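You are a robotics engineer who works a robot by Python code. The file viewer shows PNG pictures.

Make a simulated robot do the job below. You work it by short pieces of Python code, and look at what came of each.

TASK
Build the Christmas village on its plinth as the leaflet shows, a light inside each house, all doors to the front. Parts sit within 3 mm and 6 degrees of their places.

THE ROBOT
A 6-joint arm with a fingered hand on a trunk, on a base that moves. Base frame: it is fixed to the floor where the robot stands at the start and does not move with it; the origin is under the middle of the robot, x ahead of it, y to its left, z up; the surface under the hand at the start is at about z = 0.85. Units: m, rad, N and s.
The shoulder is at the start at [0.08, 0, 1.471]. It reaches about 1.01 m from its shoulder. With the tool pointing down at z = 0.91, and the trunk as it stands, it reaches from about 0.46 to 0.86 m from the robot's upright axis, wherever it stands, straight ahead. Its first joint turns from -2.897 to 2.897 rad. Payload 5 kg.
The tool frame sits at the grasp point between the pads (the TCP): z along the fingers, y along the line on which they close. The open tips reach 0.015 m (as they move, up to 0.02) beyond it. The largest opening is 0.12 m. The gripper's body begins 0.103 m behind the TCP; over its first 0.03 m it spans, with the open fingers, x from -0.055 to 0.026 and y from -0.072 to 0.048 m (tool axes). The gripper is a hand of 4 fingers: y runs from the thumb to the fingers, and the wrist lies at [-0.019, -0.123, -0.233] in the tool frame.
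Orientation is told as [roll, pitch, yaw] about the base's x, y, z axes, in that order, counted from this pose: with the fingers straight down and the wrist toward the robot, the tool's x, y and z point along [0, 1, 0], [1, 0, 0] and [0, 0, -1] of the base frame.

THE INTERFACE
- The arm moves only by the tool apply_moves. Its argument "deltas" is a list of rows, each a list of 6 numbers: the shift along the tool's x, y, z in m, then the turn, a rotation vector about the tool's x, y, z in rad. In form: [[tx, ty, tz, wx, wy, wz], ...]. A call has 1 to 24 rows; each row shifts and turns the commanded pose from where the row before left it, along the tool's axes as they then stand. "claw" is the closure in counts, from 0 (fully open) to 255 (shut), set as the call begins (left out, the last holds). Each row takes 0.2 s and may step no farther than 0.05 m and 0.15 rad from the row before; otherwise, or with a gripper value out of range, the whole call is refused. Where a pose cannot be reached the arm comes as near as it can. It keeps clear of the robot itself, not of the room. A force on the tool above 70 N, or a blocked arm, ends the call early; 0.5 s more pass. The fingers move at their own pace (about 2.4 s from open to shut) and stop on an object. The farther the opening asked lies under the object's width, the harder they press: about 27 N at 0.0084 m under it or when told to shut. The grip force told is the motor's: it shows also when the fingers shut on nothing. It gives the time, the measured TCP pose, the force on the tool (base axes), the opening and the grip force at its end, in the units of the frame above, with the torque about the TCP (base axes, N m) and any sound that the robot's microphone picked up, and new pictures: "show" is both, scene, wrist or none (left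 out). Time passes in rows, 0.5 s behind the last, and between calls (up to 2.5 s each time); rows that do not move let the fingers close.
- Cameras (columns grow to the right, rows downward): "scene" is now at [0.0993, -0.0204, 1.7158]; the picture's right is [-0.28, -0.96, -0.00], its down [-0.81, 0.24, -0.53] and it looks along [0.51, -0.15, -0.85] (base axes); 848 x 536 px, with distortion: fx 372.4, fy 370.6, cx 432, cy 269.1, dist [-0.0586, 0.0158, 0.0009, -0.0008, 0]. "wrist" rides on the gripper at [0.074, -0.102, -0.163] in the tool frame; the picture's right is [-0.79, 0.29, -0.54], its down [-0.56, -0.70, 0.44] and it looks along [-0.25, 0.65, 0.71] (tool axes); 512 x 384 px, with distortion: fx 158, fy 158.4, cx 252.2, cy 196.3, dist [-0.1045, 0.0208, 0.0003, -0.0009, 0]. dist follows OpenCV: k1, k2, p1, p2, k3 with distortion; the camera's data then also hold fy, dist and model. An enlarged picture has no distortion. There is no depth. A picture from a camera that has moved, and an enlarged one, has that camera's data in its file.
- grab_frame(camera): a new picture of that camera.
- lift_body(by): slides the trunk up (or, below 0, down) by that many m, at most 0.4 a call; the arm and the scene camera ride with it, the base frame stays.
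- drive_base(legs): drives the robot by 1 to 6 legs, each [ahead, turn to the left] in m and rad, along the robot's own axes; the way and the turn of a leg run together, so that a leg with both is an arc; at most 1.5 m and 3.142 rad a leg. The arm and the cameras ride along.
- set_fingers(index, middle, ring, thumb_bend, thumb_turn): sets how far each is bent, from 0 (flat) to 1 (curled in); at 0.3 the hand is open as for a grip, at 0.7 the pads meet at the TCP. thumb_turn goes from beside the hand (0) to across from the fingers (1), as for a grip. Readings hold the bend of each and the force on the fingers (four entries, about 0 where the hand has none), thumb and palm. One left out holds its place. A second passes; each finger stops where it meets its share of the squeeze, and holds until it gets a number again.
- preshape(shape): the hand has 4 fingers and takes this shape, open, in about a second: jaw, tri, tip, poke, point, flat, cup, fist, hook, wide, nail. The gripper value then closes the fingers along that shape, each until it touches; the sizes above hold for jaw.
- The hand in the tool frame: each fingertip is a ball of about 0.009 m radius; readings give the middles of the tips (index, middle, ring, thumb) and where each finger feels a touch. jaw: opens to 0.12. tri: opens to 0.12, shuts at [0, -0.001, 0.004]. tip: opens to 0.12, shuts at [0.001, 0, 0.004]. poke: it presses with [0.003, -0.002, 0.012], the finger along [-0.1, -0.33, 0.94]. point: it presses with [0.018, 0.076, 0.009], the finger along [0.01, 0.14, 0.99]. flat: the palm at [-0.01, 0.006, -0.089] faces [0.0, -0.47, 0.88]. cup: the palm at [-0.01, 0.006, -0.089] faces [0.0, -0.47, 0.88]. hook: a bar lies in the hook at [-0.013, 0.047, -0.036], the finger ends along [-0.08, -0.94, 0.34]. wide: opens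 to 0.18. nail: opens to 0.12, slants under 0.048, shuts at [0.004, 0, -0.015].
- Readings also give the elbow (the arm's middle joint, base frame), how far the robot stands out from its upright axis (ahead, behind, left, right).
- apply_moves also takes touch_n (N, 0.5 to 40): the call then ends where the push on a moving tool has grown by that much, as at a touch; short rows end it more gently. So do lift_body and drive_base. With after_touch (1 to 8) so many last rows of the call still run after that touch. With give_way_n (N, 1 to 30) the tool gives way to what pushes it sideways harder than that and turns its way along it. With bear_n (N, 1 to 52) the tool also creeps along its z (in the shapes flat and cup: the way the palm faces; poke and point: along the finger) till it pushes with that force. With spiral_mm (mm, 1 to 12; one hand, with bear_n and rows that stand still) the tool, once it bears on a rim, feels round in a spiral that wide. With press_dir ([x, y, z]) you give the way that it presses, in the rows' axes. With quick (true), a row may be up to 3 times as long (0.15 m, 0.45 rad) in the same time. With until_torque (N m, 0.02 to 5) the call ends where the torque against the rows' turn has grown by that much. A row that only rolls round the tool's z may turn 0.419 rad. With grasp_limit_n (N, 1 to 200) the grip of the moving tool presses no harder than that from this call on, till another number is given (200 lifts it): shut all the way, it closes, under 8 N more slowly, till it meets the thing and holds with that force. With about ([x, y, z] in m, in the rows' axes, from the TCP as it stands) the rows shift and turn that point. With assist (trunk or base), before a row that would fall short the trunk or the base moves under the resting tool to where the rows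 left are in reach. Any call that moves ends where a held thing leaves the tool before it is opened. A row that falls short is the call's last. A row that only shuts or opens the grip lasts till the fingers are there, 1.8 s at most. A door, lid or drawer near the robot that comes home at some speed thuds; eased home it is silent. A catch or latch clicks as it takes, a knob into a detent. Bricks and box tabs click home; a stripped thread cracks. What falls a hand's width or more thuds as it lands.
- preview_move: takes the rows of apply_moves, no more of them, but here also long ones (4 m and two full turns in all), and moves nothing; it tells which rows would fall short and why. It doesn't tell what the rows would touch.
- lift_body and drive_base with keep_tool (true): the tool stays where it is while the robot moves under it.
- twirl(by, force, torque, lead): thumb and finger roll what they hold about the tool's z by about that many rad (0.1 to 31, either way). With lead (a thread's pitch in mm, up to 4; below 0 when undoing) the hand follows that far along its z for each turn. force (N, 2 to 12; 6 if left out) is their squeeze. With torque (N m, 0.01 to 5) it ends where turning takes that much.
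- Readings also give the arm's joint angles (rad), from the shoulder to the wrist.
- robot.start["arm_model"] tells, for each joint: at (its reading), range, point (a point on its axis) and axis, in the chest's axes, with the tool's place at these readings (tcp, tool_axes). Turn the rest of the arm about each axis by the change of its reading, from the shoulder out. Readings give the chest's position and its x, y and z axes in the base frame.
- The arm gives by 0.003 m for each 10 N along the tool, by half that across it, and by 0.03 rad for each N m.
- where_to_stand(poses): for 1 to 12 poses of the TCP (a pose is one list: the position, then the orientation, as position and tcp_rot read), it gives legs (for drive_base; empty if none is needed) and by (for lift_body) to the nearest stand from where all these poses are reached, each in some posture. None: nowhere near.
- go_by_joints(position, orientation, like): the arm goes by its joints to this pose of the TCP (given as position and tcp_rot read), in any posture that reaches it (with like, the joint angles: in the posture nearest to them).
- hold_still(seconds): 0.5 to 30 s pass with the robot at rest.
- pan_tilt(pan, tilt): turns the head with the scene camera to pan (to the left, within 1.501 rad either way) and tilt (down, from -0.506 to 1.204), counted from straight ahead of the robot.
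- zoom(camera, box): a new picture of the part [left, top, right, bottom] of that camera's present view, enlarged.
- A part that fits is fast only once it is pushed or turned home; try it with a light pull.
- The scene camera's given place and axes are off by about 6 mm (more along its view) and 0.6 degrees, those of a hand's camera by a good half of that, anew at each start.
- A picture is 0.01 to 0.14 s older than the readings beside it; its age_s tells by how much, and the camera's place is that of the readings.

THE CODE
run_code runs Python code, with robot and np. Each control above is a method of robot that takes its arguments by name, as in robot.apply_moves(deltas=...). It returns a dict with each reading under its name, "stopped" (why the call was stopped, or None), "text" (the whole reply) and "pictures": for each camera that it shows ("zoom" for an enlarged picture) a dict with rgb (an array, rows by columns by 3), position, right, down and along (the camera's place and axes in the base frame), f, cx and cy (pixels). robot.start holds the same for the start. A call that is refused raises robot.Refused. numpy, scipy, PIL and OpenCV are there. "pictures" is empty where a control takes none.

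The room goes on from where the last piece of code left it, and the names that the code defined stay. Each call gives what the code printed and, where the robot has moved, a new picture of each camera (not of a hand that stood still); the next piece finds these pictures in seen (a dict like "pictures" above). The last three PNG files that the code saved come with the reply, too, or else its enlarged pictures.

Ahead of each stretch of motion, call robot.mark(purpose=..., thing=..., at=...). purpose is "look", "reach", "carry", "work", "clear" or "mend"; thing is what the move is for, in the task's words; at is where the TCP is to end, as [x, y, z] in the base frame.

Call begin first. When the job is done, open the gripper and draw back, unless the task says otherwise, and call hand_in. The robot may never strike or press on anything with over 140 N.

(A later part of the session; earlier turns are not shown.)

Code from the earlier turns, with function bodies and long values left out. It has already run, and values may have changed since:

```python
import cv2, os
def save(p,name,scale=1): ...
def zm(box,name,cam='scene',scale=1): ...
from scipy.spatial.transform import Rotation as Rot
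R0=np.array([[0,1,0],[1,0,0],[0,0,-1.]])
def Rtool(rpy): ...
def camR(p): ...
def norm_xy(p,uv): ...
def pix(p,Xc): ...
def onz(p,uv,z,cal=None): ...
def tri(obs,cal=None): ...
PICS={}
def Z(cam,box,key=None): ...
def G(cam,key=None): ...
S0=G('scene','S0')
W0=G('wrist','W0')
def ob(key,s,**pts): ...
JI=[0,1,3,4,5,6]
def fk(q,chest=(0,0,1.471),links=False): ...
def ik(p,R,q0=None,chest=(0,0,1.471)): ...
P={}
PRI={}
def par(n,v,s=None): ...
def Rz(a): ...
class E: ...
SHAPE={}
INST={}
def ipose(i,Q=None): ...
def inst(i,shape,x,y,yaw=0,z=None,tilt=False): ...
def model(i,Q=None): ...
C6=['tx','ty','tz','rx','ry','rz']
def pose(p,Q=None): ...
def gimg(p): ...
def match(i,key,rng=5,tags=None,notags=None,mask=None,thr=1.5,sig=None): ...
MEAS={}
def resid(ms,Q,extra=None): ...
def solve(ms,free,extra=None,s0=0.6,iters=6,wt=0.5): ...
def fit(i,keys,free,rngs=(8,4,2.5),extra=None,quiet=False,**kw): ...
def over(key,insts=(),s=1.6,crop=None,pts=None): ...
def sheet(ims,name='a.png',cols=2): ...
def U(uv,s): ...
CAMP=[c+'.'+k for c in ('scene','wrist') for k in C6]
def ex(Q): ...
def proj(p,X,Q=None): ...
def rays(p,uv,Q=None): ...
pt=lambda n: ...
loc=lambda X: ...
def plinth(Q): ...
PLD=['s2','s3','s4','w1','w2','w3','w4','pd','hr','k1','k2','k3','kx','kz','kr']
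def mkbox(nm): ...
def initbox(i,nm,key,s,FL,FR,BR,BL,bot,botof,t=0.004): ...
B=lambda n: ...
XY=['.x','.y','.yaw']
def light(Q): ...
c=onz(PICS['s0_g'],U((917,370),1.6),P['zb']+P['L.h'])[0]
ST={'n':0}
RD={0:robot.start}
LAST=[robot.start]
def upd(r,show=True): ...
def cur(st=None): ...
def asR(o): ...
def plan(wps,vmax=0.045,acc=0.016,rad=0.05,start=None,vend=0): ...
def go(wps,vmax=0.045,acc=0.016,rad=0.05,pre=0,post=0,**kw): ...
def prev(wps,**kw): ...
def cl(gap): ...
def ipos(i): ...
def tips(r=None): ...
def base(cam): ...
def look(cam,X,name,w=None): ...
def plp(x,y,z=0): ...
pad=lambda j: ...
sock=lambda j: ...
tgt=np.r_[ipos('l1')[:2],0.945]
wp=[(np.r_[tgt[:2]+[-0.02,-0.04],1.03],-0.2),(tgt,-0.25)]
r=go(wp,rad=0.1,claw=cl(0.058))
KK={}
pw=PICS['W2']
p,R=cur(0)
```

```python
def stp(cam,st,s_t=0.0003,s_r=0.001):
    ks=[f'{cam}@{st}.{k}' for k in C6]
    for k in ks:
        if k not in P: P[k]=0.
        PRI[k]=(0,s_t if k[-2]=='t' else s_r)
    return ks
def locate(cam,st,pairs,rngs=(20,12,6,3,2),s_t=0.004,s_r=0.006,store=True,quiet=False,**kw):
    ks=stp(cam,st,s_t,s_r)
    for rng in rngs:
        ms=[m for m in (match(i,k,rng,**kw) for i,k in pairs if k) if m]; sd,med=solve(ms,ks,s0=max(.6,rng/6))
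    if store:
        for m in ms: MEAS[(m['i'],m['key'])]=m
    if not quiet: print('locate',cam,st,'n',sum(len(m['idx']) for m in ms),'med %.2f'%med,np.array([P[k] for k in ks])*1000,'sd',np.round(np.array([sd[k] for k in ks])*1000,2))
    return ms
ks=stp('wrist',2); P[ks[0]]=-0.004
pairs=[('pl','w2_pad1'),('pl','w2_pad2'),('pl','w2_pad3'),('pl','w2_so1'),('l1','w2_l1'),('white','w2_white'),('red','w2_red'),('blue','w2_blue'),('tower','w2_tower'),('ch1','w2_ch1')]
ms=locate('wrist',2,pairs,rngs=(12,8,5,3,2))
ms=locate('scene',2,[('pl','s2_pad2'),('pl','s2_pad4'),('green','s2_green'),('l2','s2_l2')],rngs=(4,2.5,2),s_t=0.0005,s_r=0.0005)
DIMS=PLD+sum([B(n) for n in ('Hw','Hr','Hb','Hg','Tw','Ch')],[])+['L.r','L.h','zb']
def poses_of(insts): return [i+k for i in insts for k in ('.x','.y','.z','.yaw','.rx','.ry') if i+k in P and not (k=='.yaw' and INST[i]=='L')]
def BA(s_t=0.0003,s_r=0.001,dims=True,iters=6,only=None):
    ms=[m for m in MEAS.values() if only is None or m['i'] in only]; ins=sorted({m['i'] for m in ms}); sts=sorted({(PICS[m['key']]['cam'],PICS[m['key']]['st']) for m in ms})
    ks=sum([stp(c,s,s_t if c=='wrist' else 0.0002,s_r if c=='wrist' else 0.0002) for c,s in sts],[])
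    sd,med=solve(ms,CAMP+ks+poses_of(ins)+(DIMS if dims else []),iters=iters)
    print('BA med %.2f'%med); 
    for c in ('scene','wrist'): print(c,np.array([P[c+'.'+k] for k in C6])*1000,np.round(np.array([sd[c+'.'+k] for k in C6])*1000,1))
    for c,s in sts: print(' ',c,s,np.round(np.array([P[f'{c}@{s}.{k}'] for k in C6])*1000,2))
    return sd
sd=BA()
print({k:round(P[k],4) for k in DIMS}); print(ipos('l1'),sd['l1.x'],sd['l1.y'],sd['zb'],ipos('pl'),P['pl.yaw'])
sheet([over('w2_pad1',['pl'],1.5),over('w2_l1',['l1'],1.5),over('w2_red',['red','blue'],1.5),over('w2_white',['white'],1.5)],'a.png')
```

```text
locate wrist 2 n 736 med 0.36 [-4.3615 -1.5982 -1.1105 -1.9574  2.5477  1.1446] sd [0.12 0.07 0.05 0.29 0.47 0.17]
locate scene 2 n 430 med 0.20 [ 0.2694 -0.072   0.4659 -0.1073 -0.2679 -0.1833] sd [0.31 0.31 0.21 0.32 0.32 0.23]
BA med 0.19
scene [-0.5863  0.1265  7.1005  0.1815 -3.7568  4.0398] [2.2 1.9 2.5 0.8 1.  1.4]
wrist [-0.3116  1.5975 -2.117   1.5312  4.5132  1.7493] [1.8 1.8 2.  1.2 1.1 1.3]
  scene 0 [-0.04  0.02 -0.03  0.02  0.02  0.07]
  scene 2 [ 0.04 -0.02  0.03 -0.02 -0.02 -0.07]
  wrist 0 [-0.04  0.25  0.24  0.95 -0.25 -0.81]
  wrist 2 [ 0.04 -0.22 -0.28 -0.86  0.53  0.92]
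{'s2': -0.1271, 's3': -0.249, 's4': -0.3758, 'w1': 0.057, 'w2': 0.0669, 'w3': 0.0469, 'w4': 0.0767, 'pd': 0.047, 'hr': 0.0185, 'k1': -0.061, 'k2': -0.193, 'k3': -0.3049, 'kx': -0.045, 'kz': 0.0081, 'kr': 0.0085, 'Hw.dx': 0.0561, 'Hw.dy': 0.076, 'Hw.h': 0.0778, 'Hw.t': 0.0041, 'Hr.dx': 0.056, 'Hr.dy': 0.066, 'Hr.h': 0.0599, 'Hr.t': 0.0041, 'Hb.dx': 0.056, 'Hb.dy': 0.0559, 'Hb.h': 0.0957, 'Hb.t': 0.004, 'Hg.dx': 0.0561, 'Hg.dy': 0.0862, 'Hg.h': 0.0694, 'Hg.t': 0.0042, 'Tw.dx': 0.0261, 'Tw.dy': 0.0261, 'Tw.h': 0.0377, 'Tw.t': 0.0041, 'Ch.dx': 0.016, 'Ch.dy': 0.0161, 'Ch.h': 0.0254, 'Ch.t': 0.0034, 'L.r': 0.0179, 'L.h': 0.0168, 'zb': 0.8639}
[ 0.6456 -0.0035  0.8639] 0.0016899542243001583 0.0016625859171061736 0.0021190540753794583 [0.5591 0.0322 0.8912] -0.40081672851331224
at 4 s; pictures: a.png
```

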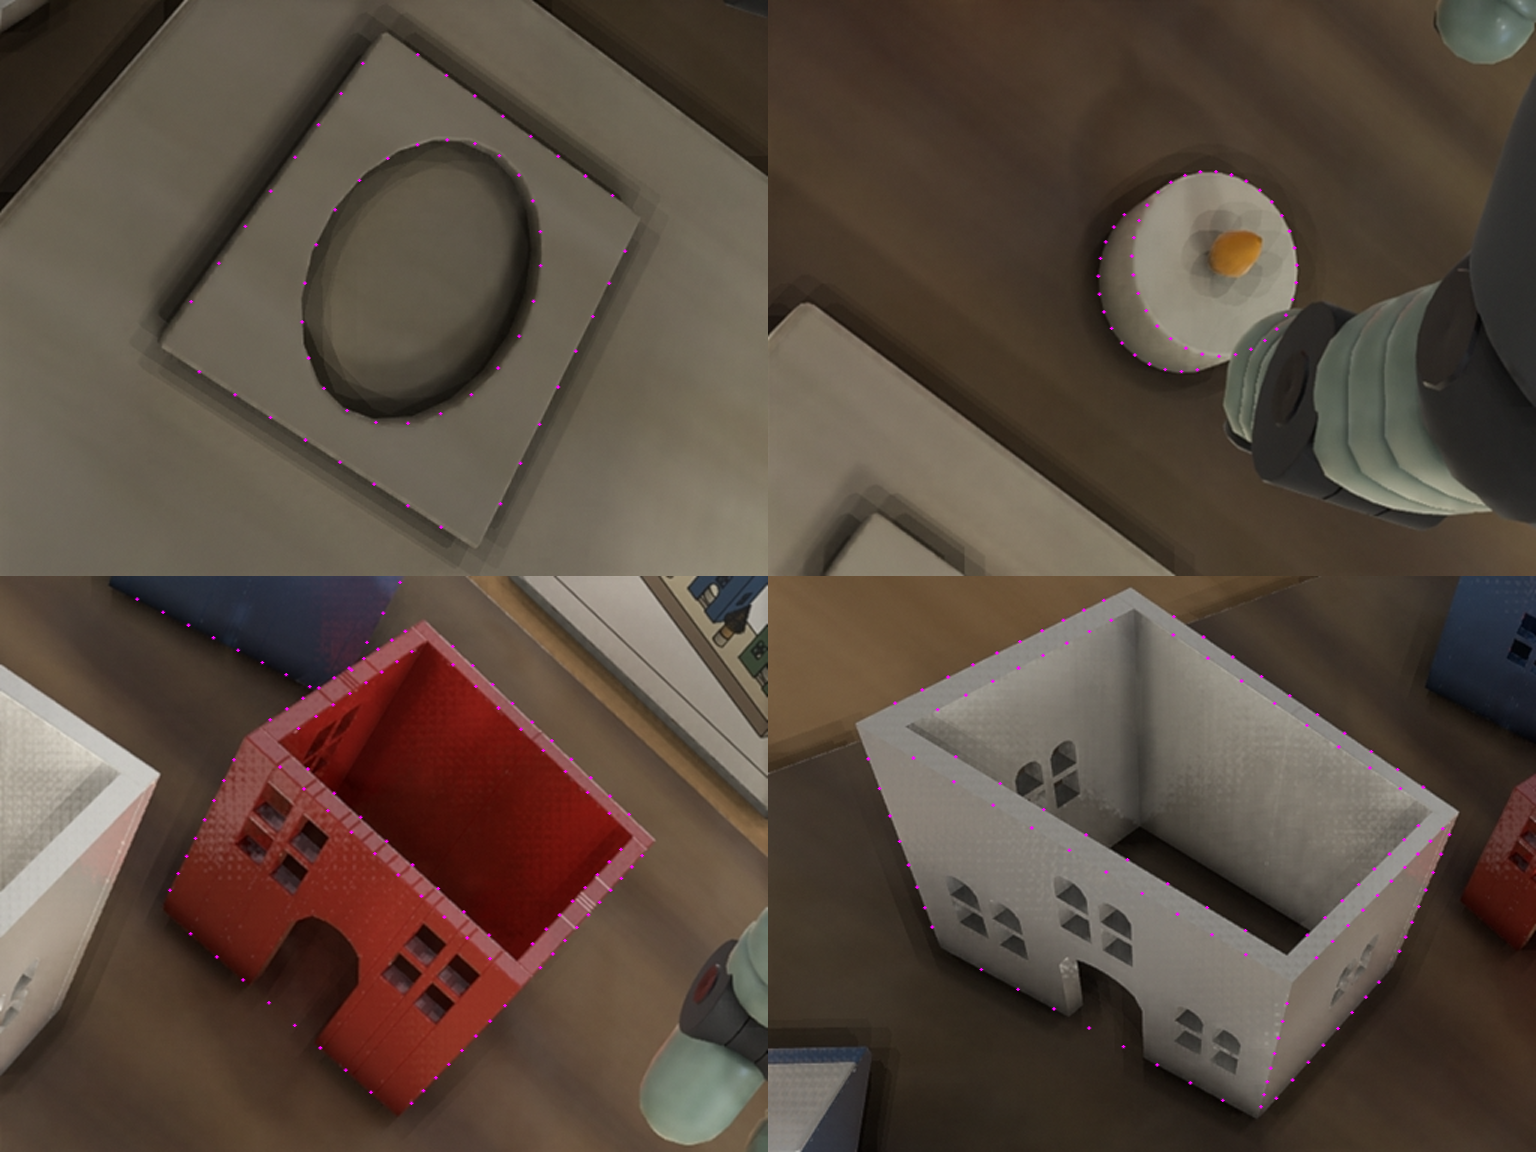

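```python
def ballpts(p,c,r=0.009,n=20):
    o,R=pose(p); v=c-o; v/=np.linalg.norm(v); a=np.cross(v,[0.3,.1,1]);a/=np.linalg.norm(a);b=np.cross(v,a); t=np.arange(n)*2*np.pi/n
    return c+r*(np.cos(t)[:,None]*a+np.sin(t)[:,None]*b)
T=tips(); k=look('wrist',T[0],'tips',w=70); k2=look('wrist',T[3],'thumb',w=70)
sheet([over(k,[],1.5,pts=np.vstack([ballpts(PICS[k],c) for c in T[:2]])),over(k2,[],1.5,pts=ballpts(PICS[k2],T[3]))],'a.png')
c=onz(PICS['s2_wroof'],U((911,472),1.6),P['zb']+P['L.h'])[0]; inst('l4','L',c[0],c[1]); fit('l4',['s2_wroof','w0_10'],['.x','.y'],rngs=(6,3,2))
c=onz(PICS['s2_wroof'],U((273,810),1.6),P['zb']+P['L.h'])[0]; inst('l3','L',c[0],c[1]); fit('l3',['s2_wroof','s2_pad4'],['.x','.y'],rngs=(6,3,2))
def sq(i,shape,key,s,cs):
    C=onz(PICS[key],U(cs,s),P['zb']+P[shape+'.h']); c=C.mean(0); e=(C[1]-C[0]+C[2]-C[3]); inst(i,shape,c[0],c[1],(np.arctan2(e[1],e[0])+np.pi/4+.4)%(np.pi/2)-np.pi/4-.4)
sq('ch2','Ch','s2_wroof',1.6,[(242,309),(291,346),(253,380),(204,342)]); fit('ch2',['s2_wroof','s2_mid'],XY,rngs=(4,3,2))
k=look('wrist',np.array([0.76,0.19,0.87]),'ch3',w=100)
sheet([over('s2_mid',['ch2','l2','l3'],1),over('s2_pad4',['pl','l3'],1),over(k,[],1.4),over('s2_wroof',['l4','ch2'],1)],'b.png')
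```

```text
l4 n 92 med 0.23 .x=0.5207(0.1) .y=-0.5557(0.1)
l3 n 70 med 0.16 .x=0.4758(0.1) .y=-0.3611(0.1)
ch2 n 224 med 0.22 .x=0.6009(0.1) .y=-0.4057(0.1) .yaw=-1.1189(9.0)
at 4 s; pictures: a.png, b.png
```

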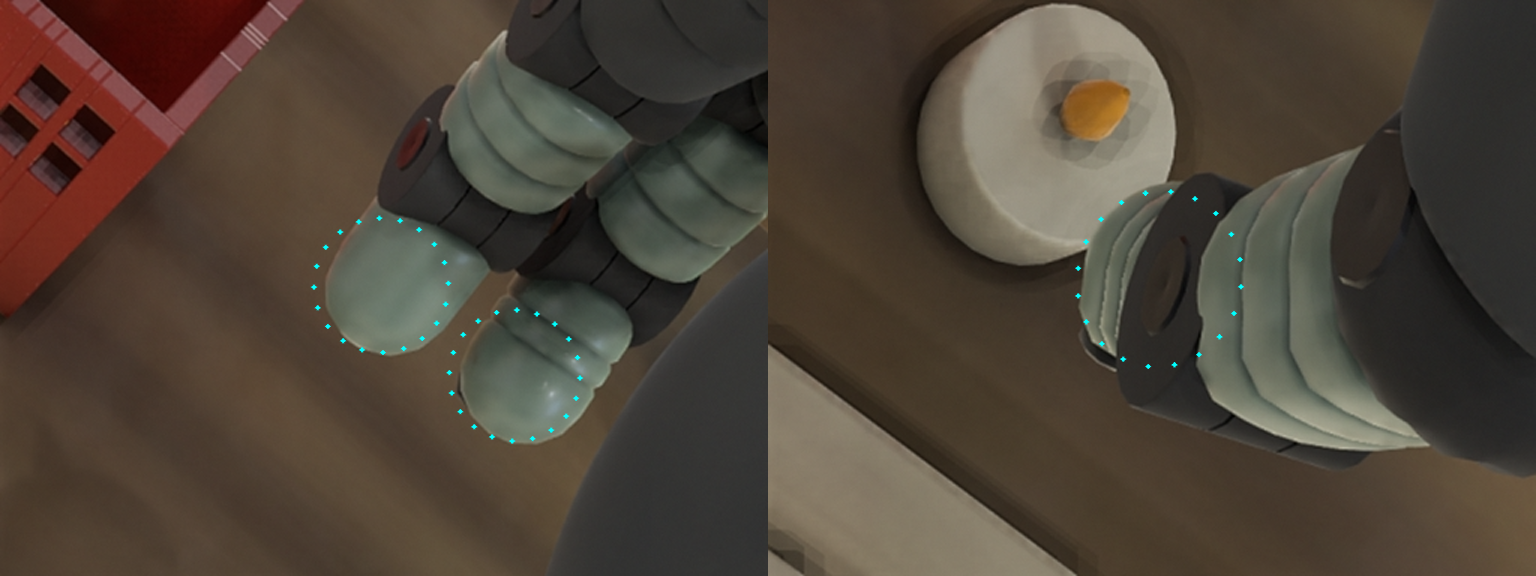

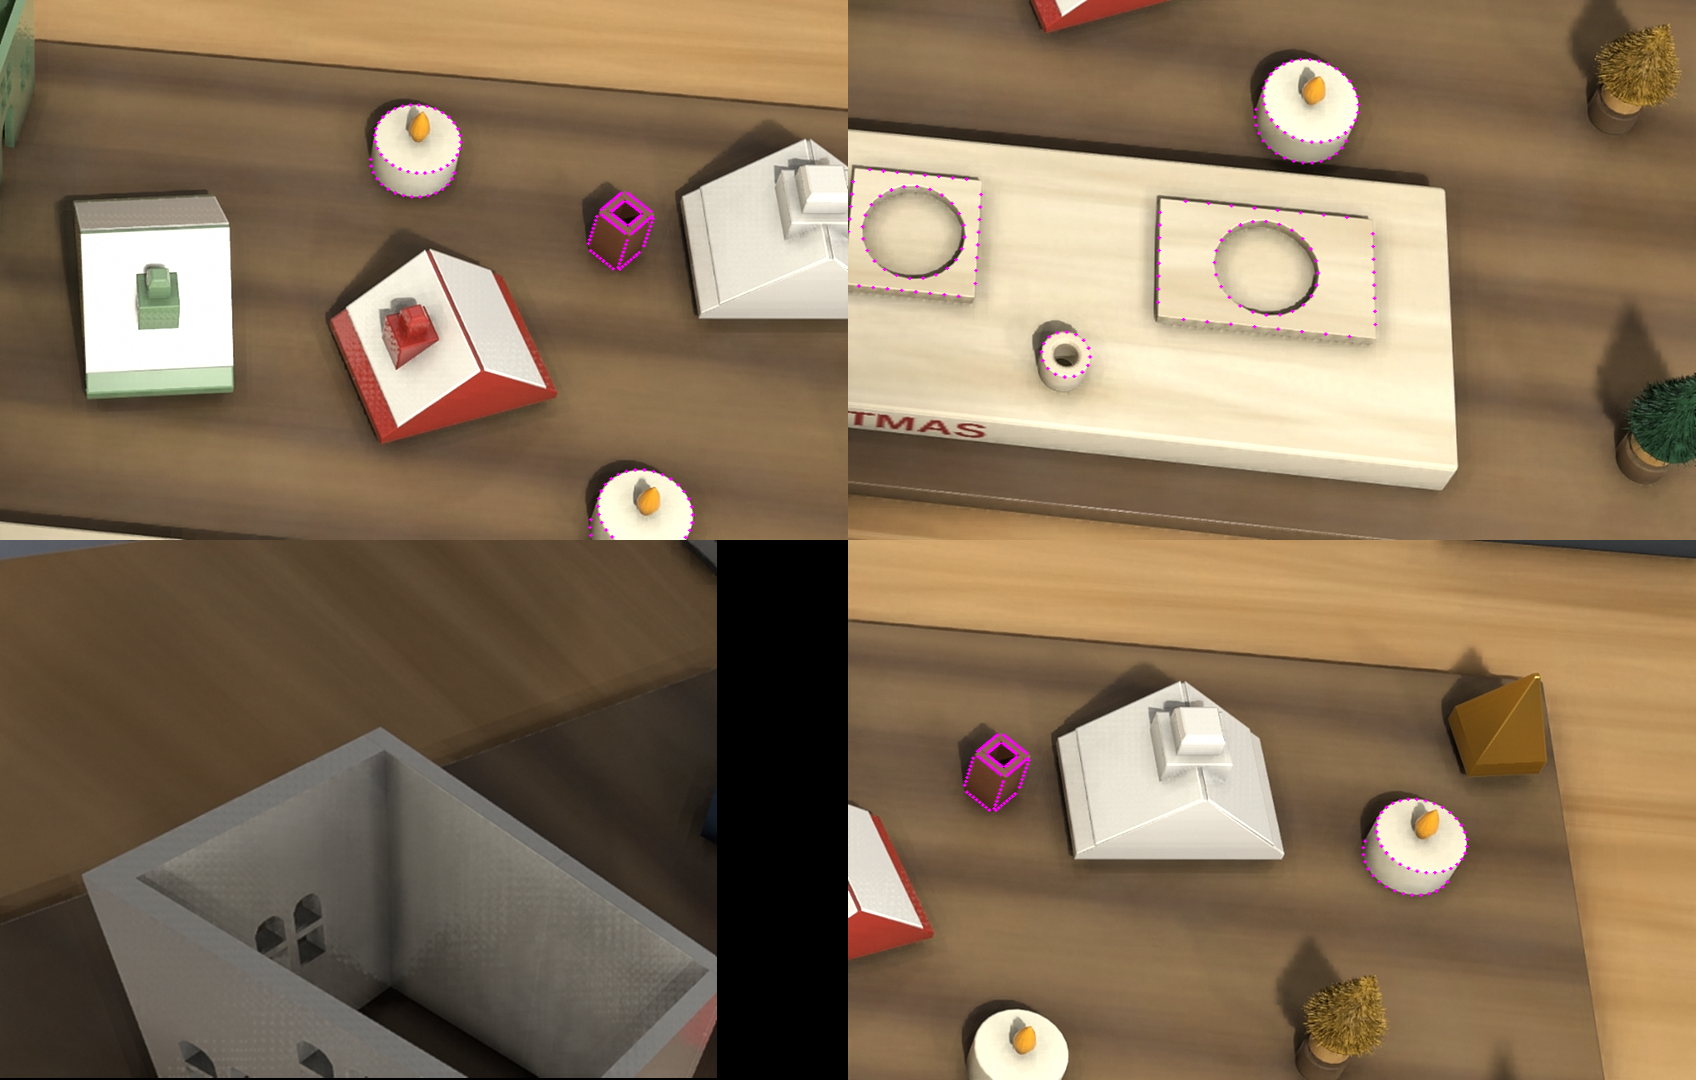

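```python
p0,Ra=cur(0); p2,Rb=cur(2)
Rc0,Rc2=camR(W0),camR(PICS['W2'])
print('rot by camera',Rot.from_matrix(Rc2@Rc0.T).as_euler('xyz'))
tc=Ra.T@(np.array(W0['position'])-p0); Rt=Rc2@Rc0.T@Ra
print('tcp by cam',np.array(PICS['W2']['position'])-Rt@tc,'read',p2,'cmd',tgt)
for s in (0,1,2):
    r=RD[s]; T=fk(np.array(r['joint angles'])[JI],r['chest position']); print(s,T[:3,3],Rot.from_matrix(T[:3,:3]@R0.T).as_euler('xyz'),r['position'],r['tcp_rot'],r['chest axes'])
g=robot.grab_frame(camera='wrist'); print(g['text']); print({k:v for k,v in g['pictures']['wrist'].items() if k in('position','right','down','along')}); print({k:v for k,v in PICS['W2'].items() if k in('position','right','down','along')})
```

```text
rot by camera [-0.0027 -0.0007 -0.2496]
tcp by cam [ 0.6483 -0.0011  0.9442] read [ 0.6486 -0.0002  0.9448] cmd [ 0.6484 -0.001   0.945 ]
0 [ 0.521  -0.29    1.0963] [-0.0006 -0.0012  0.001 ] [0.5196, -0.2904, 1.0951] [0.0, 0.0, 0.0] [[1.0, 0.0, -0.0001], [0.0, 1.0, 0.0001], [0.0001, -0.0001, 1.0]]
1 [ 0.5204 -0.2895  1.0953] [0.0008 0.0003 0.001 ] [0.5195, -0.2904, 1.0952] [0.0, 0.0, 0.0] [[1.0, 0.0, 0.0], [0.0, 1.0, 0.0001], [0.0, -0.0001, 1.0]]
2 [ 0.6483 -0.0008  0.9449] [-0.0037  0.     -0.2525] [0.6486, -0.0002, 0.9448] [-0.004, 0.002, -0.253] [[1.0, 0.0, 0.0], [0.0, 1.0, -0.0001], [0.0, 0.0001, 1.0]]
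taken
{'position': array([0.5686, 0.0956, 1.1083]), 'right': array([ 0.0837, -0.8342,  0.545 ]), 'down': array([-0.8181, -0.3698, -0.4405]), 'along': array([ 0.569 , -0.409 , -0.7134])}
{'position': array([0.5686, 0.0956, 1.1083]), 'right': array([ 0.0837, -0.8342,  0.545 ]), 'down': array([-0.8181, -0.3698, -0.4405]), 'along': array([ 0.569 , -0.409 , -0.7134])}
at 4 s; pictures: none, as the robot has not moved
```

```python
CMD=[np.array(tgt),Rtool([0,0,-0.25])]
def go(wps,vmax=0.045,acc=0.016,rad=0.05,pre=0,post=0,**kw):
    rows,ps=plan(wps,vmax,acc,rad,start=tuple(CMD)); rows=[[0]*6]*pre+rows+[[0]*6]*post
    assert len(rows)<=24,len(rows)
    r=upd(robot.apply_moves(deltas=rows,**kw))
    if r['stopped'] or 'bear_n' in kw or 'give_way_n' in kw: CMD[:]=cur()
    else: CMD[:]=ps[-1]
    r['cmd']=tuple(CMD); p,R=cur(); print('   read-cmd mm',np.round((p-CMD[0])*1000,1),'mrad',np.round(Rot.from_matrix(R@CMD[1].T).as_rotvec()*1000,1))
    return r
def grip(claw,n=1,**kw):
    r=upd(robot.apply_moves(deltas=[[0]*6]*n,claw=claw,**kw)); r['cmd']=tuple(CMD); print('   tips',r['fingertips']); return r
def prev(wps,**kw):
    rows,_=plan(wps,start=tuple(CMD),**kw); print(len(rows),robot.preview_move(deltas=rows)['text'].split('\n')[0])
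def mark(purpose,thing,at): robot.mark(purpose=purpose,thing=thing,at=[round(float(v),4) for v in at])
g=np.r_[ipos('l1')[:2],P['zb']+0.0175]
mark('reach','first light',g)
go([(g+[0,0,0.03],-0.25),(g,-0.25)],vmax=0.02,acc=0.008)
r=grip(255,grasp_limit_n=8); print(r['text'])
k=look('wrist',ipos('l1')+[0,0,.01],'l1',w=90); T=tips()
sheet([over(k,['l1'],2,pts=np.vstack([ballpts(PICS[k],c) for c in T[[0,1,3]]]))],'a.png')
```

```text
st3 t=5.2 pos [ 0.6464 -0.003   0.8819] rot [-0.004  0.002 -0.252] F [0.9, -1.0, 0.6] gap 0.0571 grip 0.2 ff [0.0, 0.0, 0.0, 0.0, 0.9, 0.0] stop None
  | touch: [-, -, -, [0.002, -0.0513, -0.0026]]
   read-cmd mm [0.8 0.5 0.5] mrad [-3.4  2.9 -2. ]
st4 t=6.9 pos [ 0.6463 -0.0028  0.8821] rot [-0.004  0.    -0.252] F [0.0, -0.9, 0.9] gap 0.0256 grip 5.8 ff [3.4, 2.1, 0.1, 0.1, 5.4, 0.0] stop None
  | mean force: [0.63, -0.04, 0.18] | touch: [[0.0082, 0.0149, 0.0056], [-0.0085, 0.0158, 0.0052], -, [-0.0011, -0.0185, 0.0043]]
   tips [[0.0123, 0.0198, 0.0044], [-0.0129, 0.0216, 0.005], [-0.0334, -0.0077, -0.0678], [-0.0004, -0.0257, 0.004]]
t: 6.9
position: [0.6463, -0.0028, 0.8821]
tcp_rot: [-0.004, 0.0, -0.252]
contact_force: [0.0, -0.9, 0.9]
mean force: [0.63, -0.04, 0.18]
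torque: [-0.03, 0.02, -0.01]
finger_gap: 0.0256
grip_force: 5.8
shape: tri
bend: [0.62, 0.61, 0.97, 0.6, 1.0]
finger forces: [3.4, 2.1, 0.1, 0.1, 5.4, 0.0]
fingertips: [[0.0123, 0.0198, 0.0044], [-0.0129, 0.0216, 0.005], [-0.0334, -0.0077, -0.0678], [-0.0004, -0.0257, 0.004]]
touch: [[0.0082, 0.0149, 0.0056], [-0.0085, 0.0158, 0.0052], -, [-0.0011, -0.0185, 0.0043]]
joint angles: [-0.021, 0.159, 0.0, 1.642, -0.18, -1.176, 0.288]
elbow: [0.1819, 0.0039, 1.0737]
joints allow a turn about the tool's z of: [2.269, -2.443]
trunk travel left (down, up): [-0.75, 0.09]
robot x, y, heading: [-0.002, -0.0007, -0.005]
stands out: [0.712, 0.296, 0.338, 0.338]
chest position: [0.0007, 0.0002, 1.471]
chest axes: [[1.0, 0.0, 0.0], [0.0, 1.0, 0.0], [0.0, 0.0, 1.0]]
head pan, tilt: [-0.284, 1.011]
at 7 s; pictures: scene, wrist, a.png
```

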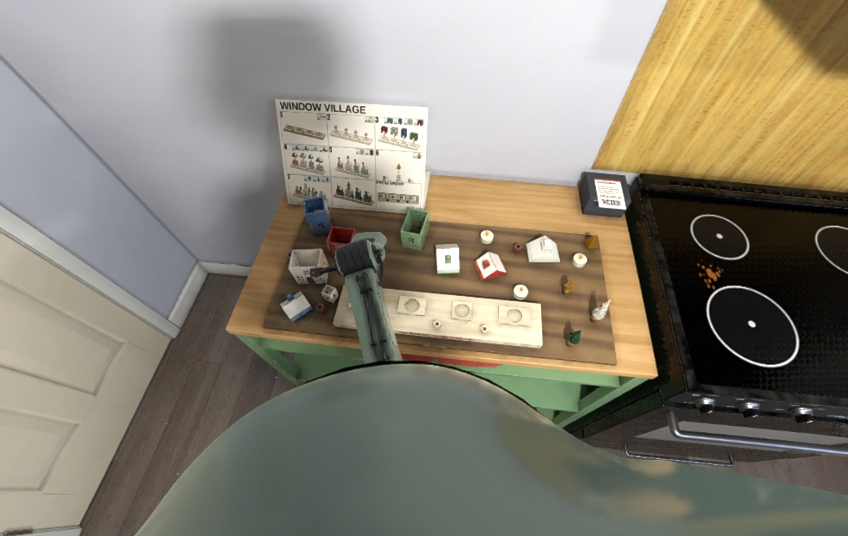

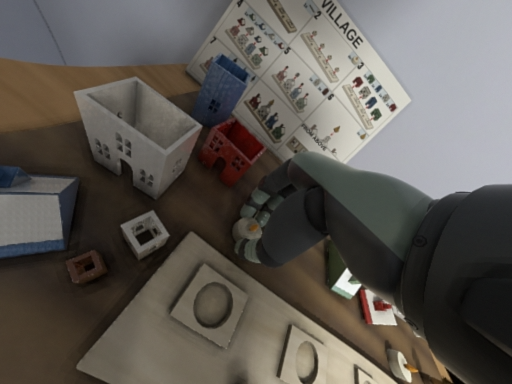

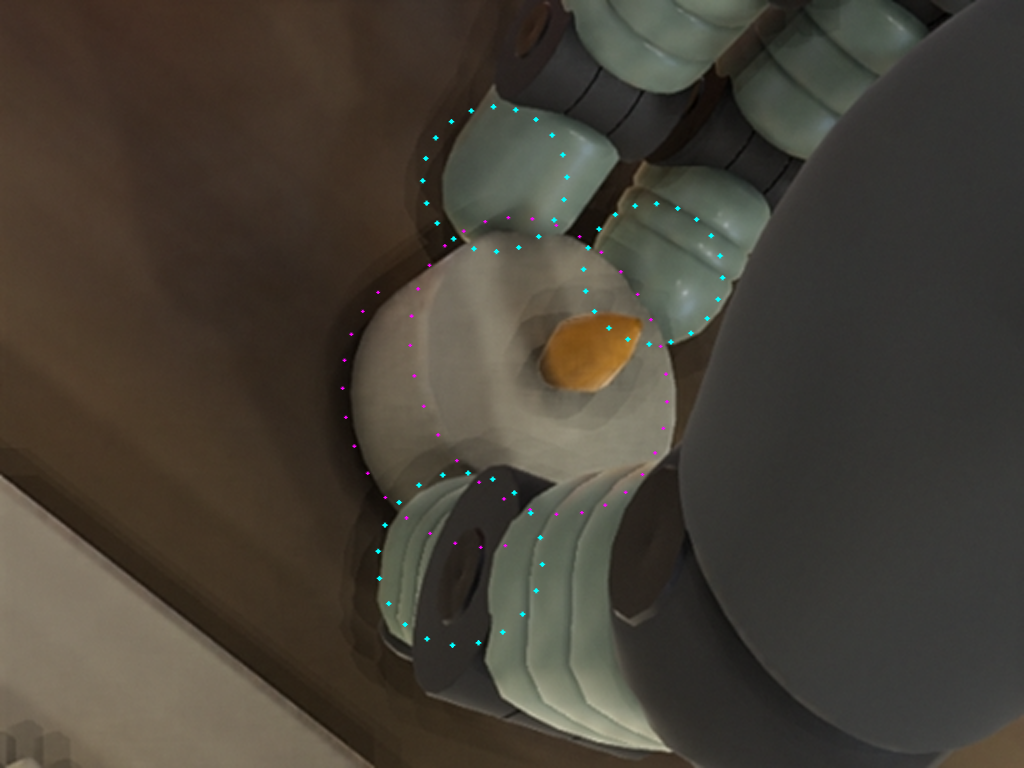

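```python
def handmask(key):
    p=PICS[key]; r=RD[p['st']]; pos,R=cur(p['st']); F=np.array(r['fingertips']); t=F[3]
    bal=[(t+[-.001,0,0],.0105),(t+[-.001,-.002,-.008],.012),(t+[-.001,-.003,-.016],.013),(t+[-.001,-.004,-.026],.014),(t+[-.001,-.004,-.036],.015),(np.array([-.004,t[1]*.7-.012,-.048]),.019),(np.array([-.006,t[1]*.5-.015,-.06]),.024),(np.array([-.008,t[1]*.3-.02,-.075]),.03),(np.array([-.01,-.025,-.1]),.036)]
    for f in F[:2]: bal+=[(f+[-.001,0,0],.0095),(f+[-.001,.003,-.01],.0095),(f+[-.001,.006,-.02],.011),(f+[-.001,.006,-.035],.012)]
    o,_=pose(p)
    def m(uv,X):
        d=X-o; L=np.linalg.norm(d,axis=1); d=d/L[:,None]; ok=np.ones(len(X),bool)
        for c,rr in bal:
            c=R@c+pos-o; s=np.minimum(d@c,L); ok&=np.linalg.norm(c-d*s[:,None],axis=1)>rr
        return ok
    return m
_match=match
def match(i,key,rng=5,**kw):
    if PICS[key]['cam']=='wrist' and 'mask' not in kw: kw['mask']=handmask(key)
    return _match(i,key,rng,**kw)
def over(key,insts=(),s=1.6,crop=None,pts=None):
    p=PICS[key]; im=cv2.resize(p['rgb'],None,fx=s,fy=s,interpolation=cv2.INTER_CUBIC)
    f=lambda uv:tuple(int(round(((c+.5)*s-.5)*8)) for c in uv)
    for i in insts:
        M=model(i); o,R=pose(p); v=o-M['p']; vis=(((M['n1']*v).sum(1)>0)|((M['n2']*v).sum(1)>0))&(((M['p']-o)@R)[:,2]>0.03)
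        if p['cam']=='wrist': vis&=handmask(key)(None,M['p'])
        if not vis.any(): continue
        for a in proj(p,M['p'][vis]):
            if abs(a).max()<5000: cv2.circle(im,f(a),9,(255,0,255),-1,cv2.LINE_AA,3)
    if pts is not None:
        for a in proj(p,pts):
            if abs(a).max()<5000: cv2.circle(im,f(a),14,(0,255,255),-1,cv2.LINE_AA,3)
    if crop: im=im[crop[1]:crop[3],crop[0]:crop[2]]
    return im
def hgt(i): return P.get(INST[i]+'.h',0.03)
def views(names,cam='wrist'):
    pairs=[]
    for n in names:
        if n[:3]=='pad': X=pad(int(n[3]));i='pl';w=110
        elif n[:2]=='so': X=sock(int(n[2]));i='pl';w=90
        else: X=ipos(n)+[0,0,hgt(n)/2];i=n;w=130 if INST[n][0] in 'HR' else 90
        k=look(cam,X,n,w=w if cam=='wrist' else None)
        if k: pairs.append((i,k))
    return pairs
def reg(names,rngs=(6,4,2.5,2),**kw):
    pairs=views(names); st=ST['n']; locate('wrist',st,pairs,rngs=rngs,s_t=0.001,s_r=0.003,**kw); return pairs
prs=reg(['white','red','blue','tower','ch1'])
prp=views(['pad1','pad2'])
for k in ('.x','.y','.z','.yaw'): P['plx'+k]=P['pl'+k]
INST['plx']='plinth'; fit('plx',[k for _,k in prp],['.x','.y','.yaw'],rngs=(4,2)); print(ipos('pl'),P['pl.yaw'])
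for k in list(MEAS):
    if k[0]=='plx': del MEAS[k]
inst('l1h','L',P['l1.x'],P['l1.y'],z=P['zb']); fit('l1h',['w4_l1'],['.x','.y'],rngs=(10,5,2.5)); print(ipos('l1'))
sheet([over('w4_l1',['l1h'],1.5),over('w4_pad1',['pl'],1.5)],'a.png')
```

```text
locate wrist 4 n 473 med 0.18 [-0.7876 -0.5712  0.5866 -0.528   0.9523 -2.0083] sd [0.11 0.1  0.07 0.41 0.7  0.45]
plx n 106 med 0.23 .x=0.5590(0.0) .y=0.0322(0.0) .yaw=-0.4014(0.5)
[0.5591 0.0322 0.8912] -0.40081672851331224
l1h n 21 med 0.34 .x=0.6452(0.1) .y=-0.0042(0.1)
[ 0.6456 -0.0035  0.8639]
at 7 s; pictures: a.png
```

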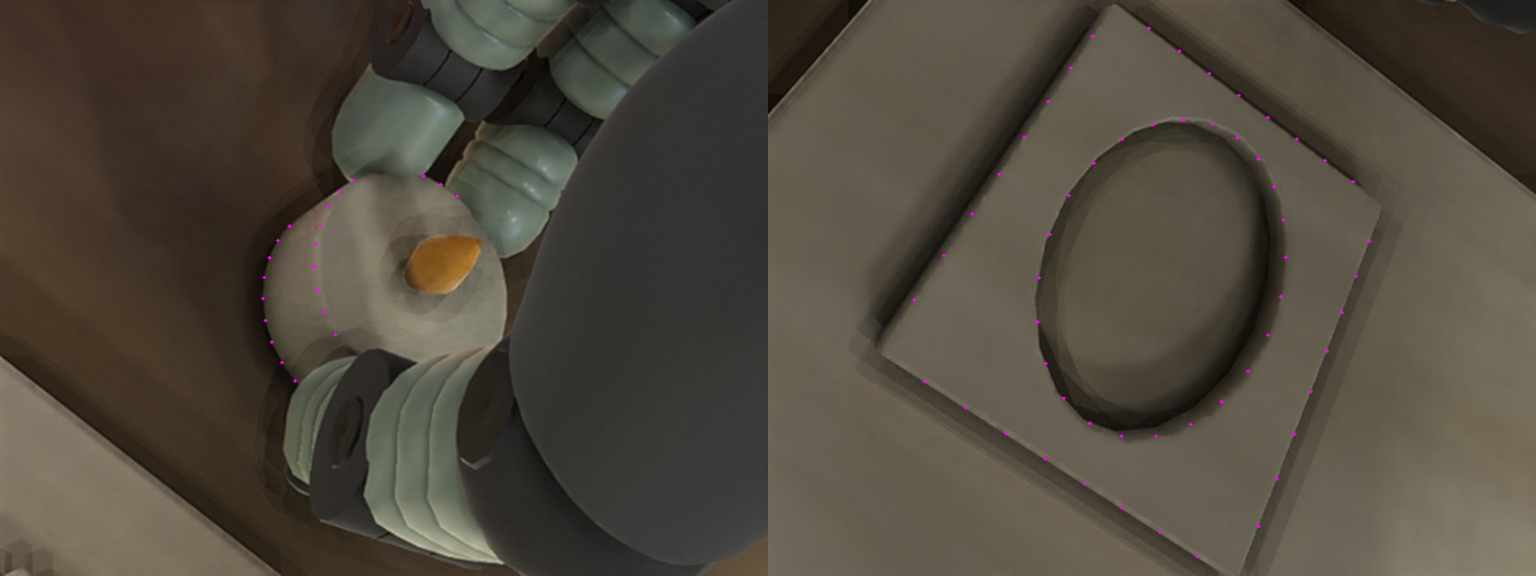

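```python
def handmask(key):
    p=PICS[key]; r=RD[p['st']]; pos,R=cur(p['st']); F=np.array(r['fingertips']); t=F[3]
    bal=[(t+[-.001,0,0],.0105),(t+[-.001,-.002,-.008],.012),(t+[-.001,-.003,-.016],.012),(t+[-.001,-.005,-.026],.012),(t+[-.001,-.006,-.036],.012),(np.array([-.008,t[1]*.7-.014,-.048]),.016),(np.array([-.011,t[1]*.5-.015,-.06]),.02),(np.array([-.014,t[1]*.3-.02,-.075]),.025),(np.array([-.018,-.025,-.1]),.03)]
    for f in F[:2]: bal+=[(f+[-.002,0,0],.006),(f+[-.002,.003,-.01],.008),(f+[-.002,.006,-.02],.010),(f+[-.002,.006,-.035],.011)]
    o,_=pose(p)
    def m(uv,X):
        d=X-o; L=np.linalg.norm(d,axis=1); d=d/L[:,None]; ok=np.ones(len(X),bool)
        for c,rr in bal:
            c=R@c+pos-o; s=np.minimum(d@c,L); ok&=np.linalg.norm(c-d*s[:,None],axis=1)>rr
        return ok
    return m
def setpose(i,R,t):
    z=R[:,2]; ax=np.cross([0,0,1.],z); n=np.linalg.norm(ax); rv=ax/n*np.arctan2(n,z[2]) if n>1e-9 else np.zeros(3)
    Ry=Rot.from_rotvec(-rv).as_matrix()@R
    for k,v in zip(('.x','.y','.z','.rx','.ry','.yaw'),(*t,rv[0],rv[1],np.arctan2(Ry[1,0],Ry[0,0]))): P[i+k]=float(v)
def forget(i):
    for k in list(MEAS):
        if k[0]==i: del MEAS[k]
HELD={}
def attach(i):
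    o,Rc=pose(base('wrist')); R,t=ipose(i); HELD[i]=(Rc.T@R,Rc.T@(t-o)); forget(i)
    p,Rt=cur(); print('in tool mm',np.round(Rt.T@(t-p)*1000,1))
def predict(i):
    o,Rc=pose(base('wrist')); setpose(i,Rc@HELD[i][0],Rc@HELD[i][1]+o)
def aim(i,t,yaw=None,tyaw=None,level=True):
    R,t0=ipose(i)
    if yaw is None:
        dR=Rot.from_rotvec([-P.get(i+'.rx',0),-P.get(i+'.ry',0),0]).as_matrix() if level else np.eye(3)
        if tyaw is not None:
            y0=Rot.from_matrix(CMD[1]@R0.T).as_euler('xyz')[2]; dR=Rz(tyaw-y0)@dR
    else: dR=Rz(yaw)@R.T if level else Rz(yaw-P[i+'.yaw'])
    return np.array(t)+dR@(CMD[0]-t0), dR@CMD[1]
UP=np.array([0,0,1.])
fit('l1h',['w4_l1'],['.x','.y'],rngs=(3,2)); attach('l1h')
p,R=aim('l1h',pad(1)+0.005*UP)
mark('carry','first light',p-0.009*UP)
go([(CMD[0]+0.06*UP,CMD[1]),(p+0.03*UP,R),(p,R)],vmax=0.03,acc=0.01,rad=0.025)
prs=reg(['pad1','pad2','so1','white','tower','ch1'])
predict('l1h'); print(ipos('l1h'),pad(1)); k=look('wrist',ipos('l1h')+.008*UP,'l1h')
fit('l1h',[k],['.x','.y'],rngs=(5,3,2)); print('err mm',(ipos('l1h')-pad(1))*1000)
sheet([over(k,['l1h','pl'],2)],'a.png')
```

```text
l1h n 29 med 0.40 .x=0.6452(0.1) .y=-0.0042(0.1)
in tool mm [-1.6 -0.7 18.2]
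st5 t=9.1 pos [0.56   0.0333 0.9135] rot [-0.004  0.002 -0.252] F [-0.6, -0.4, -0.3] gap 0.0275 grip 8.9 ff [4.8, 3.1, 0.0, 0.1, 7.6, 0.1] stop None
  | touch: [[0.0075, 0.015, 0.0052], [-0.0091, 0.0152, 0.0043], -, [0.0006, -0.0177, 0.0038]]
   read-cmd mm [ 0.5  0.4 -0.2] mrad [-3.4  2.9 -2. ]
locate wrist 5 n 509 med 0.21 [ 0.1666 -0.3916 -0.647   0.3099 -0.0792  0.3639] sd [0.21 0.17 0.06 0.74 0.9  0.25]
[0.5579 0.0319 0.8955] [0.5591 0.0322 0.8912]
l1h n 24 med 0.73 .x=0.5580(0.2) .y=0.0317(0.1)
err mm [-1.1551 -0.4836  4.3085]
at 9 s; pictures: scene, wrist, a.png
```

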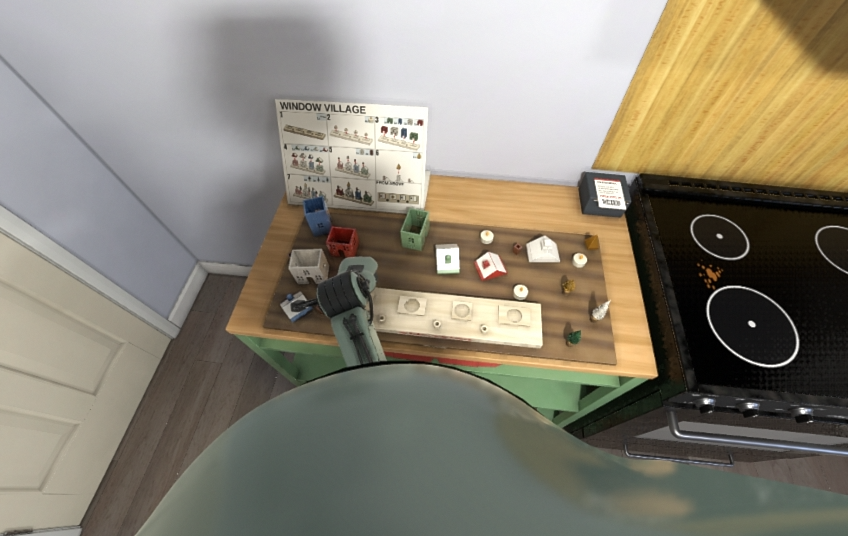

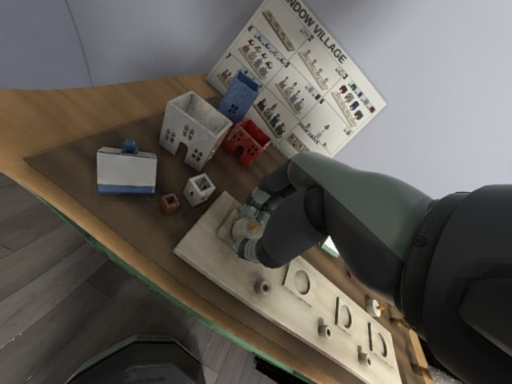

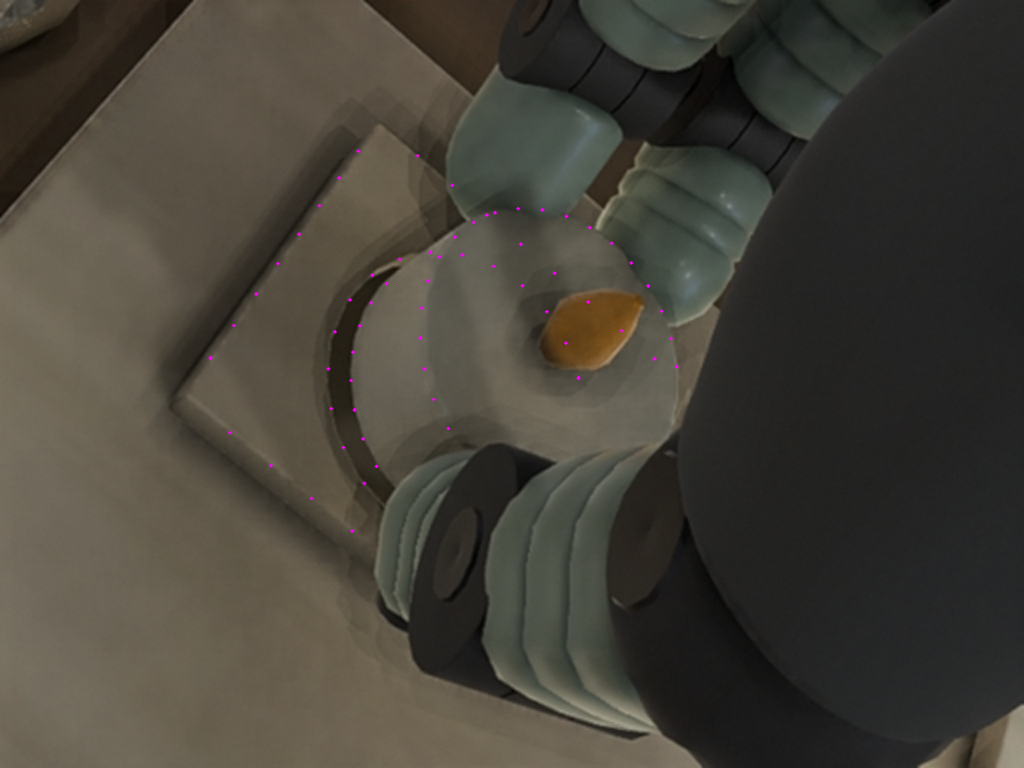

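```python
predict('l1h')
p,R=aim('l1h',pad(1)+0.001*UP,level=False)
go([(p,R)],vmax=0.003,acc=0.003)
prs=reg(['pad1','pad2','so1','white','tower','ch1'])
predict('l1h'); print('pred err mm',(ipos('l1h')-pad(1))*1000); k=look('wrist',ipos('l1h')+.008*UP,'l1h')
fit('l1h',[k],['.x','.y'],rngs=(3,2)); print('err mm',(ipos('l1h')-pad(1))*1000)
sheet([over(k,['l1h'],2)],'a.png')
```

```text
st6 t=9.9 pos [0.5614 0.0339 0.9113] rot [-0.004  0.    -0.252] F [0.3, -0.6, 0.3] gap 0.0275 grip 8.2 ff [4.8, 3.2, 0.0, 0.0, 7.6, 0.1] stop None
  | touch: [[0.0083, 0.0151, 0.0049], [-0.008, 0.0142, 0.0048], -, [-0.0001, -0.0175, 0.0035]]
   read-cmd mm [0.6 0.7 0.9] mrad [-3.9  1.  -2. ]
locate wrist 6 n 523 med 0.21 [ 0.3261  0.1941 -0.0196 -1.6673  0.6212 -0.8865] sd [0.2  0.16 0.06 0.72 0.86 0.24]
pred err mm [ 0.6634 -0.246   2.582 ]
l1h n 24 med 0.48 .x=0.5601(0.1) .y=0.0319(0.1)
err mm [ 0.9814 -0.3075  2.582 ]
at 10 s; pictures: scene, wrist, a.png
```

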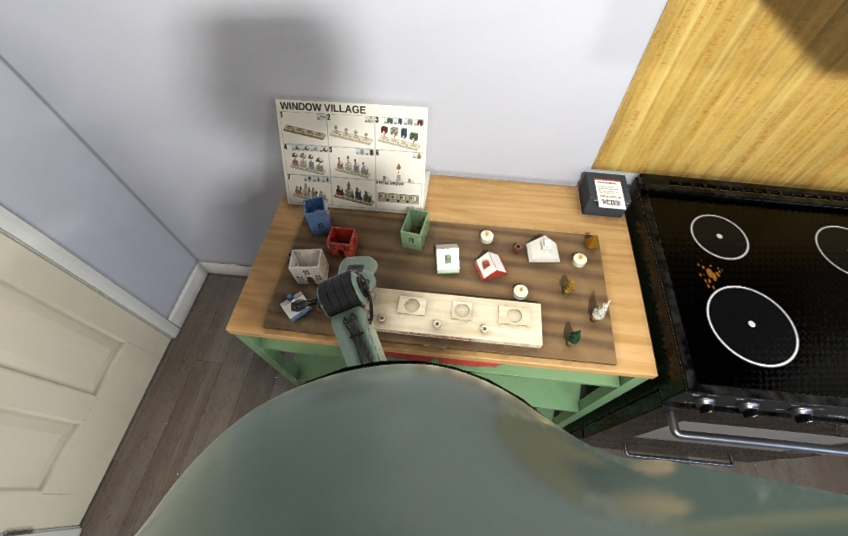

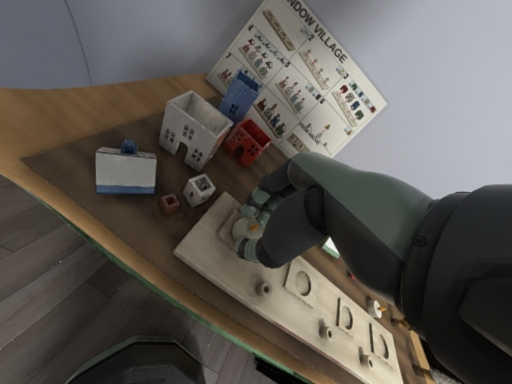

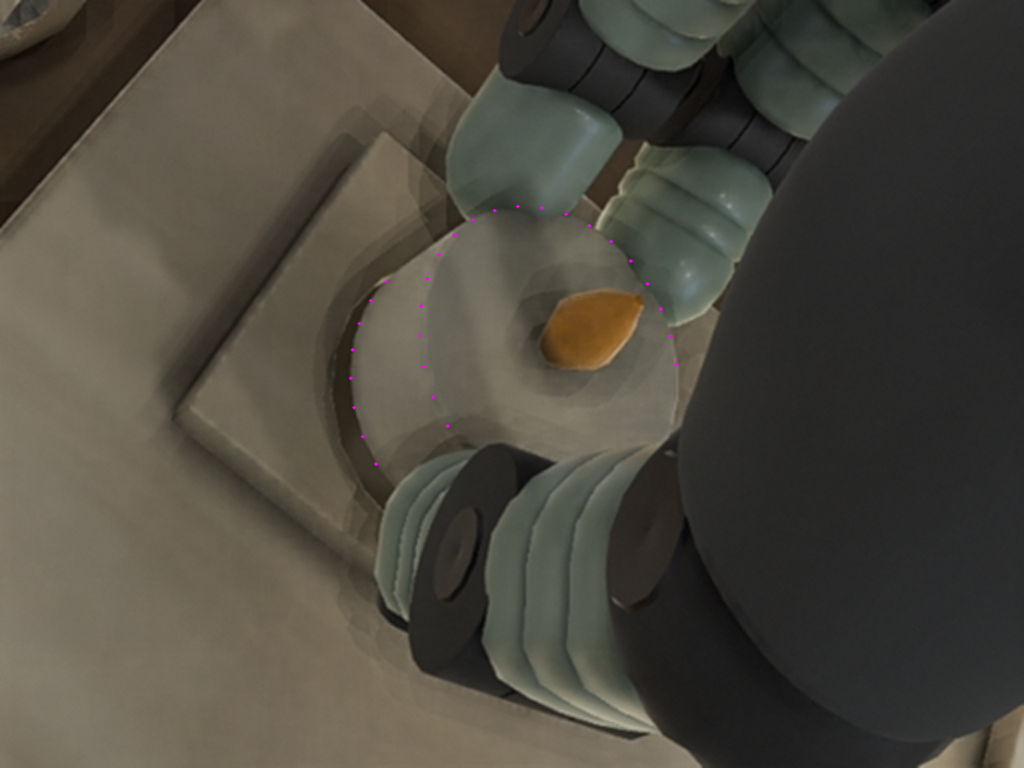

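```python
def refresh():
    r=dict(LAST[0]); ST['n']+=1; RD[ST['n']]=r
refresh()
prs=reg(['pad1','pad2','so1','white','tower','ch1'])
predict('l1h'); print('pred err mm',(ipos('l1h')-pad(1))*1000)
for s in (4,5,6,7):
    w=PICS[f'W{s}']; o,Rc=pose(w); p,R=cur(s)
    print(s,'given',w['position'],Rot.from_matrix(camR(w)@camR(PICS['W4']).T).as_rotvec()*1000,'vis',o,Rot.from_matrix(Rc@pose(PICS['W4'])[1].T).as_rotvec()*1000,RD[s]['joint angles'],RD[s]['cmd'][0])
```

```text
locate wrist 7 n 523 med 0.21 [ 0.273   0.2326 -0.0153 -1.4807  0.8533 -0.8643] sd [0.2  0.16 0.06 0.72 0.87 0.24]
pred err mm [ 0.674  -0.2485  2.5693]
4 given [0.5657 0.0932 1.046 ] [0. 0. 0.] vis [0.5639 0.0944 1.046 ] [0. 0. 0.] [-0.021, 0.159, 0.0, 1.642, -0.18, -1.176, 0.288] [ 0.6456 -0.0035  0.8814]
5 given [0.4792 0.1295 1.0764] [-1.8387  1.9386  1.6623] vis [0.4766 0.1303 1.0778] [0.424  0.6441 0.889 ] [-0.127, -0.031, 0.0, 1.962, -0.234, -1.326, 0.363] [0.5595 0.0329 0.9137]
6 given [0.4811 0.1301 1.0753] [ 0.134  -0.5821  2.0427] vis [0.4784 0.1303 1.076 ] [0.9535 0.0287 0.7694] [-0.127, -0.028, 0.0, 1.953, -0.234, -1.321, 0.365] [0.5608 0.0332 0.9104]
7 given [0.4811 0.1301 1.0753] [ 0.134  -0.5821  2.0427] vis [0.4784 0.1303 1.076 ] [ 0.7915 -0.2216  0.7528] [-0.127, -0.028, 0.0, 1.953, -0.234, -1.321, 0.365] [0.5608 0.0332 0.9104]
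at 10 s; pictures: 107_zoom.png, 108_zoom.png, 109_zoom.png
```

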